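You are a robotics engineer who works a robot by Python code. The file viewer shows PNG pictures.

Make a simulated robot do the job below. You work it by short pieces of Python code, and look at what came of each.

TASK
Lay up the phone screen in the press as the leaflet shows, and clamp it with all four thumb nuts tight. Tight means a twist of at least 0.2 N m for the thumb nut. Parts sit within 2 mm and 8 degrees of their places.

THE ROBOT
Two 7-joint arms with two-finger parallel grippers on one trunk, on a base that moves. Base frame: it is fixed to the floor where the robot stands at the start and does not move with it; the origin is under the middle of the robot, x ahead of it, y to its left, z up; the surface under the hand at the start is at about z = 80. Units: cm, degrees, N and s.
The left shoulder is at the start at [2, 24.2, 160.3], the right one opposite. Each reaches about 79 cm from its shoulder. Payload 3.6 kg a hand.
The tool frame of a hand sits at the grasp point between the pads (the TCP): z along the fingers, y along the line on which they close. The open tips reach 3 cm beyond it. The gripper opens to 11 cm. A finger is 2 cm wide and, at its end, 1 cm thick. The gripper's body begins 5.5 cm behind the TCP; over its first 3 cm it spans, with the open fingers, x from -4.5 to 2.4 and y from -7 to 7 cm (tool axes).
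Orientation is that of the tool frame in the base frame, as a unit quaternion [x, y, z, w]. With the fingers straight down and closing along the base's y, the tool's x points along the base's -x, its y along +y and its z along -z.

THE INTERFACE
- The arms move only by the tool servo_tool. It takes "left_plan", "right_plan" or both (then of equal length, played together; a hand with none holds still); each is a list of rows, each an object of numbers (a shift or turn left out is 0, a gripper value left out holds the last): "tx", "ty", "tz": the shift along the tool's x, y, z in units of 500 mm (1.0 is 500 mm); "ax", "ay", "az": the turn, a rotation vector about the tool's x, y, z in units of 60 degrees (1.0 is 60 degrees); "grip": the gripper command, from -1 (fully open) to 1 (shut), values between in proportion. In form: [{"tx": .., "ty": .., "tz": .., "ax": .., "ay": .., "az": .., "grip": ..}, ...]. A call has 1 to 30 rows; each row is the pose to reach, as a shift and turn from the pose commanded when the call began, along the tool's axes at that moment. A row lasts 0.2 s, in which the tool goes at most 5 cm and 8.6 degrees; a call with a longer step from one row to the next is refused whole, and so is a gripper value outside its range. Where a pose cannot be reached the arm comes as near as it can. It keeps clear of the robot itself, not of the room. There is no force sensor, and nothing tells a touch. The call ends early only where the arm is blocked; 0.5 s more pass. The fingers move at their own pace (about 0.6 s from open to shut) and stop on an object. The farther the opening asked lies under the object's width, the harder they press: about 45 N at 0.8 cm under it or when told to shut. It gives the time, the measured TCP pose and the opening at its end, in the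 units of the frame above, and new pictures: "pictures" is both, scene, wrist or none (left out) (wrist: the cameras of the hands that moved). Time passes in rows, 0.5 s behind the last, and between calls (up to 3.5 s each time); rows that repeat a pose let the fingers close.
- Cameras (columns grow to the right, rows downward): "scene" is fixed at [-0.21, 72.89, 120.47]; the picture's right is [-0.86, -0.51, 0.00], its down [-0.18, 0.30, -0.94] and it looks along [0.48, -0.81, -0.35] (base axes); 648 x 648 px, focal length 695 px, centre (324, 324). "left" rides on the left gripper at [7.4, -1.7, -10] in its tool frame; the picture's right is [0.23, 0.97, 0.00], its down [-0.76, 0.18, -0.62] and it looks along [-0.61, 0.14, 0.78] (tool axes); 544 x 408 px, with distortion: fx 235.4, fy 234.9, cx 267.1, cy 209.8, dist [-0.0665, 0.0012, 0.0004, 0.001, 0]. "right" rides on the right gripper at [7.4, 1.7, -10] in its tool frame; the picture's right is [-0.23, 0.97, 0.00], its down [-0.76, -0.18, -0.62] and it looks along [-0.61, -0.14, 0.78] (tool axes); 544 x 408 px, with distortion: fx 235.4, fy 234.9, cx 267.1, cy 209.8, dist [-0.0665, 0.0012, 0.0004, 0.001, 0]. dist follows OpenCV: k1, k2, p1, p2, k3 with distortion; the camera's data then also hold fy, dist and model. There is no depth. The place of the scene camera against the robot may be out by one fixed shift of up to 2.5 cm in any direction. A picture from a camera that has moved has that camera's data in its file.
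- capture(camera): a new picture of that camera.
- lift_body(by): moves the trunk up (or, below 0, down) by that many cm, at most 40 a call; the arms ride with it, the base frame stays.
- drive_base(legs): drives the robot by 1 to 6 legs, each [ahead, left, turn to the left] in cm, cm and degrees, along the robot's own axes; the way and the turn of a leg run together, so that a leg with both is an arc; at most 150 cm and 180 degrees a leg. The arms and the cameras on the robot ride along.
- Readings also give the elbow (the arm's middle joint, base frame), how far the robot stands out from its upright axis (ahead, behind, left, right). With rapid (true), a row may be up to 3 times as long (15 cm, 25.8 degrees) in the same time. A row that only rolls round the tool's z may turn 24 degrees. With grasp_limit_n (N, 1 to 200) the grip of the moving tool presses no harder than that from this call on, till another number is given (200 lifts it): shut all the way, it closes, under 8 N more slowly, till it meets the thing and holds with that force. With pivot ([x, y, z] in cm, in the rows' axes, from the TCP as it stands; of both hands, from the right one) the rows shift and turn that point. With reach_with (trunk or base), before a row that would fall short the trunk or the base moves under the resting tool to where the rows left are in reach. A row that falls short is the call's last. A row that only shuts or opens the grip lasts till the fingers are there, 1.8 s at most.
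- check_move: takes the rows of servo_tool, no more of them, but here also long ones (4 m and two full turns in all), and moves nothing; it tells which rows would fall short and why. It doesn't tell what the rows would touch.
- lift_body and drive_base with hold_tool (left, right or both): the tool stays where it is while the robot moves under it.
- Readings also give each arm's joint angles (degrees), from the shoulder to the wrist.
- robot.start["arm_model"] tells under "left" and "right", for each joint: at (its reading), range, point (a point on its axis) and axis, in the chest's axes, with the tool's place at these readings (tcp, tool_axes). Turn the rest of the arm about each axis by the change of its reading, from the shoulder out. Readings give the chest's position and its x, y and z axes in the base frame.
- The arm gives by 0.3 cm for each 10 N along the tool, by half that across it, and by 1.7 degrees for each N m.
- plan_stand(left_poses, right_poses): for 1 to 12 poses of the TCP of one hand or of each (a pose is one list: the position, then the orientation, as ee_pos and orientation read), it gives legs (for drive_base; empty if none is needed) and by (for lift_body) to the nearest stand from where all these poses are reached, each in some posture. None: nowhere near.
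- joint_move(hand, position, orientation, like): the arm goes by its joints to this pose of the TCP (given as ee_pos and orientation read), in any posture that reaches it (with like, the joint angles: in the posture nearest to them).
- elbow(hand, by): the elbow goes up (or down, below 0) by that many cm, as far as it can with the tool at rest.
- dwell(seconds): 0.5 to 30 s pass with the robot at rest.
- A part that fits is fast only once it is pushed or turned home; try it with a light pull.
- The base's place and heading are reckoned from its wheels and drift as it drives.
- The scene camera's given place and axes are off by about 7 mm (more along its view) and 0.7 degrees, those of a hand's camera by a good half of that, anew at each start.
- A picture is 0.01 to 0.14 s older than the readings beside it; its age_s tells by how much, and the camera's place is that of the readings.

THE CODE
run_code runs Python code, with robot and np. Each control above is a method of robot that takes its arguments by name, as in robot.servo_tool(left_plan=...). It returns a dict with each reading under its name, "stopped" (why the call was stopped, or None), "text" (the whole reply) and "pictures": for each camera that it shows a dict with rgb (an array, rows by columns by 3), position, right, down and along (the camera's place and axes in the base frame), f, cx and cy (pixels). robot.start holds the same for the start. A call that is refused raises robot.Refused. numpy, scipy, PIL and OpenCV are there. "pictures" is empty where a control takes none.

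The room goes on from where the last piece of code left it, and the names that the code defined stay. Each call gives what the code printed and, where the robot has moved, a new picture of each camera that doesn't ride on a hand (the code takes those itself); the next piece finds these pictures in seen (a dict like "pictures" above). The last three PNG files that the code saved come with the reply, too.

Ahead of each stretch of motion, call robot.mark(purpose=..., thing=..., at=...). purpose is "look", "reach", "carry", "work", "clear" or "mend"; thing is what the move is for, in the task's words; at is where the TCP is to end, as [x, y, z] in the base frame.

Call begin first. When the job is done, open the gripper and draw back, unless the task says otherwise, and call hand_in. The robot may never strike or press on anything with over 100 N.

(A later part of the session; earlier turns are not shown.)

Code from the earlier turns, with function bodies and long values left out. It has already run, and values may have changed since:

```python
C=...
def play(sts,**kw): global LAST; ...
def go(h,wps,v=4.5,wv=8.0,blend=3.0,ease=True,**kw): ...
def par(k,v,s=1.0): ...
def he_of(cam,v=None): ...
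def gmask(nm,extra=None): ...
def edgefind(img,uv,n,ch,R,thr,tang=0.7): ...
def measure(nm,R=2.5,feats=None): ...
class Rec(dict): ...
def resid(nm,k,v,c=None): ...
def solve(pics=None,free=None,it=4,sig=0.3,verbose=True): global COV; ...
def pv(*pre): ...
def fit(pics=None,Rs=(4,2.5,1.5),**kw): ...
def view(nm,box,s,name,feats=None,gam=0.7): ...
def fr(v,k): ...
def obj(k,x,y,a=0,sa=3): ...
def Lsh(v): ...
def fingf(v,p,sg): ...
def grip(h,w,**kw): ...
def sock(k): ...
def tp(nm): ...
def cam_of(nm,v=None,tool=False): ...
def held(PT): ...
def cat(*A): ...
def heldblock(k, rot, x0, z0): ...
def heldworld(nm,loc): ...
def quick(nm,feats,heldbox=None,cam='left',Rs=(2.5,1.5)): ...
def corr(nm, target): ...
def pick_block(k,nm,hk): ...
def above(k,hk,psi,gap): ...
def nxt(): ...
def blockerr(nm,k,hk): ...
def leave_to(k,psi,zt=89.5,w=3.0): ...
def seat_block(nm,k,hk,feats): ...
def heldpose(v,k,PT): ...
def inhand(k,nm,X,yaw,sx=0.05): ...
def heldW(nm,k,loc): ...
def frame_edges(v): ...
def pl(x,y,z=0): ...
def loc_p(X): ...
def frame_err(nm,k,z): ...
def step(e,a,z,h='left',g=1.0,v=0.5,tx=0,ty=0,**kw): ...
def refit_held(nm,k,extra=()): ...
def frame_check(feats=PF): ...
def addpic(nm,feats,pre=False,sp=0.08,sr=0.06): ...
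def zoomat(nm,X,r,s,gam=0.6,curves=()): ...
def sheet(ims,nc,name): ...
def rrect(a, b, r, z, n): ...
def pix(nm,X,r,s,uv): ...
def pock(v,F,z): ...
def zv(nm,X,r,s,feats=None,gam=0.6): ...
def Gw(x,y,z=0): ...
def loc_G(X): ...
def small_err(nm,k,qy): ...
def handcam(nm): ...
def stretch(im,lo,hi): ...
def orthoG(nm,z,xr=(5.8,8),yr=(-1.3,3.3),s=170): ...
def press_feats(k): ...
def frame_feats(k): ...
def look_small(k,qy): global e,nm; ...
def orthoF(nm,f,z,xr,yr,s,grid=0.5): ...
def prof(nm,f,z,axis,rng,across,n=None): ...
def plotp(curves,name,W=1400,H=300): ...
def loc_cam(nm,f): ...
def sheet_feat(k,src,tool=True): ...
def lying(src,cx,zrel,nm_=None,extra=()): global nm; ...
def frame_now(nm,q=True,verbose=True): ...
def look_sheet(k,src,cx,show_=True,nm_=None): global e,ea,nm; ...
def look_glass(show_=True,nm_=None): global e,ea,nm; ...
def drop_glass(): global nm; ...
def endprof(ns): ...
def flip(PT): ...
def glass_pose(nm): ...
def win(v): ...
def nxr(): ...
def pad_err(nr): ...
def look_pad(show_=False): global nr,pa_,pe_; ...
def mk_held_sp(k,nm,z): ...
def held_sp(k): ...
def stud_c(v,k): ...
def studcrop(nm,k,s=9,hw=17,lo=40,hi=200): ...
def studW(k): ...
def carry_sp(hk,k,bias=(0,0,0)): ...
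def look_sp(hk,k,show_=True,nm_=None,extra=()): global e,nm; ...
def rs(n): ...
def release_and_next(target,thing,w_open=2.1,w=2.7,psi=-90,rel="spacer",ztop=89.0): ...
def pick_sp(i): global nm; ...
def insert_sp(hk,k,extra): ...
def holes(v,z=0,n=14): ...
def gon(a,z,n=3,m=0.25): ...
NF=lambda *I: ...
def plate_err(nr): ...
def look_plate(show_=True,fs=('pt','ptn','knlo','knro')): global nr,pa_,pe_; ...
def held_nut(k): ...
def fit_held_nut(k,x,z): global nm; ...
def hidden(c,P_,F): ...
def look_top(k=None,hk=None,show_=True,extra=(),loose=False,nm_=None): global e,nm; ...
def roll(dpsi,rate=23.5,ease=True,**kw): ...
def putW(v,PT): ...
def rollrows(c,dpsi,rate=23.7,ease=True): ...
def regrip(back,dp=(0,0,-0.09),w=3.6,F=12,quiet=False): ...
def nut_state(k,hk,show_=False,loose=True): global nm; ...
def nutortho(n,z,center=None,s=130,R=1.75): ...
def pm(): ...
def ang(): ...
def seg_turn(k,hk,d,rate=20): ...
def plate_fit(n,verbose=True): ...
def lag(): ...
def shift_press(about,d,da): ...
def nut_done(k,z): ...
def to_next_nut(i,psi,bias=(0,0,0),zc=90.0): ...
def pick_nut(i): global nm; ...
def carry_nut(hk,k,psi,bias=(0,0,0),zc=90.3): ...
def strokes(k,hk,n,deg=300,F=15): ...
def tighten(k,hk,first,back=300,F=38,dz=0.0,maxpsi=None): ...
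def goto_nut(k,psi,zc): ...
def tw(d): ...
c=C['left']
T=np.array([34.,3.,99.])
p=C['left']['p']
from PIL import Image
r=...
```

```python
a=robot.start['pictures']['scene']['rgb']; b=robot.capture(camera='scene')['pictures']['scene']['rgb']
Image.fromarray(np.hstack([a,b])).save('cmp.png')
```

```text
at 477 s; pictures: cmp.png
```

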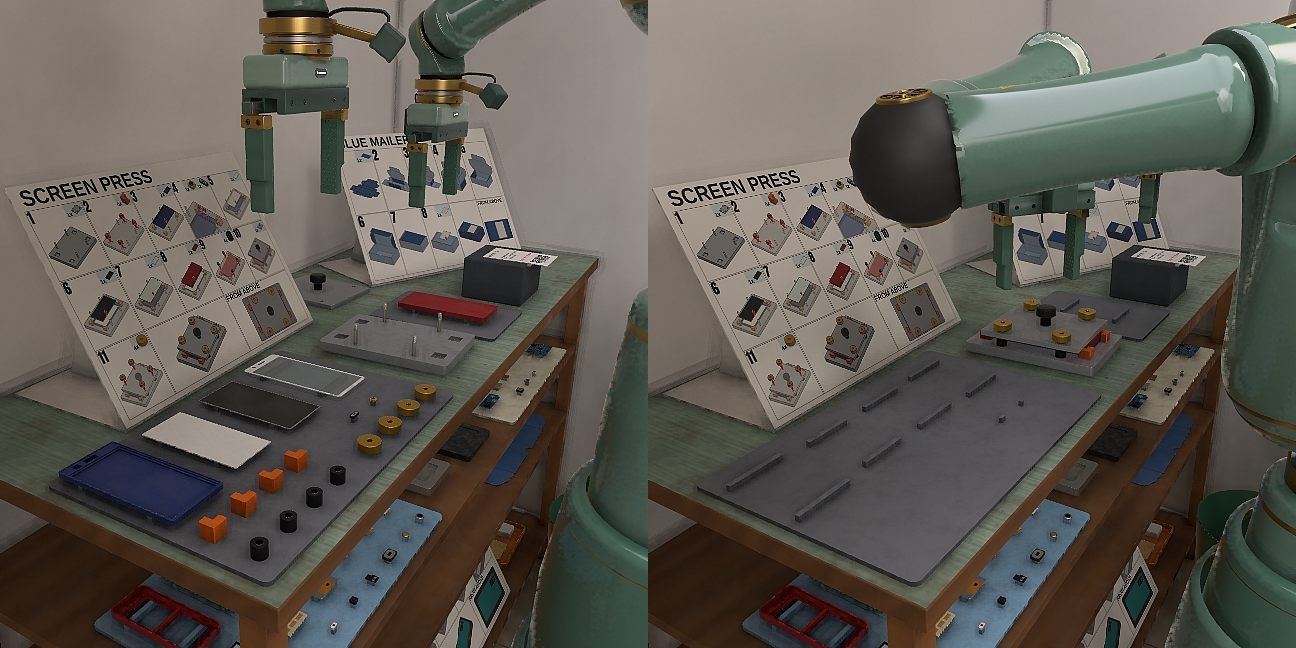

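Request:
hand_in()

```text
Handed in.
```

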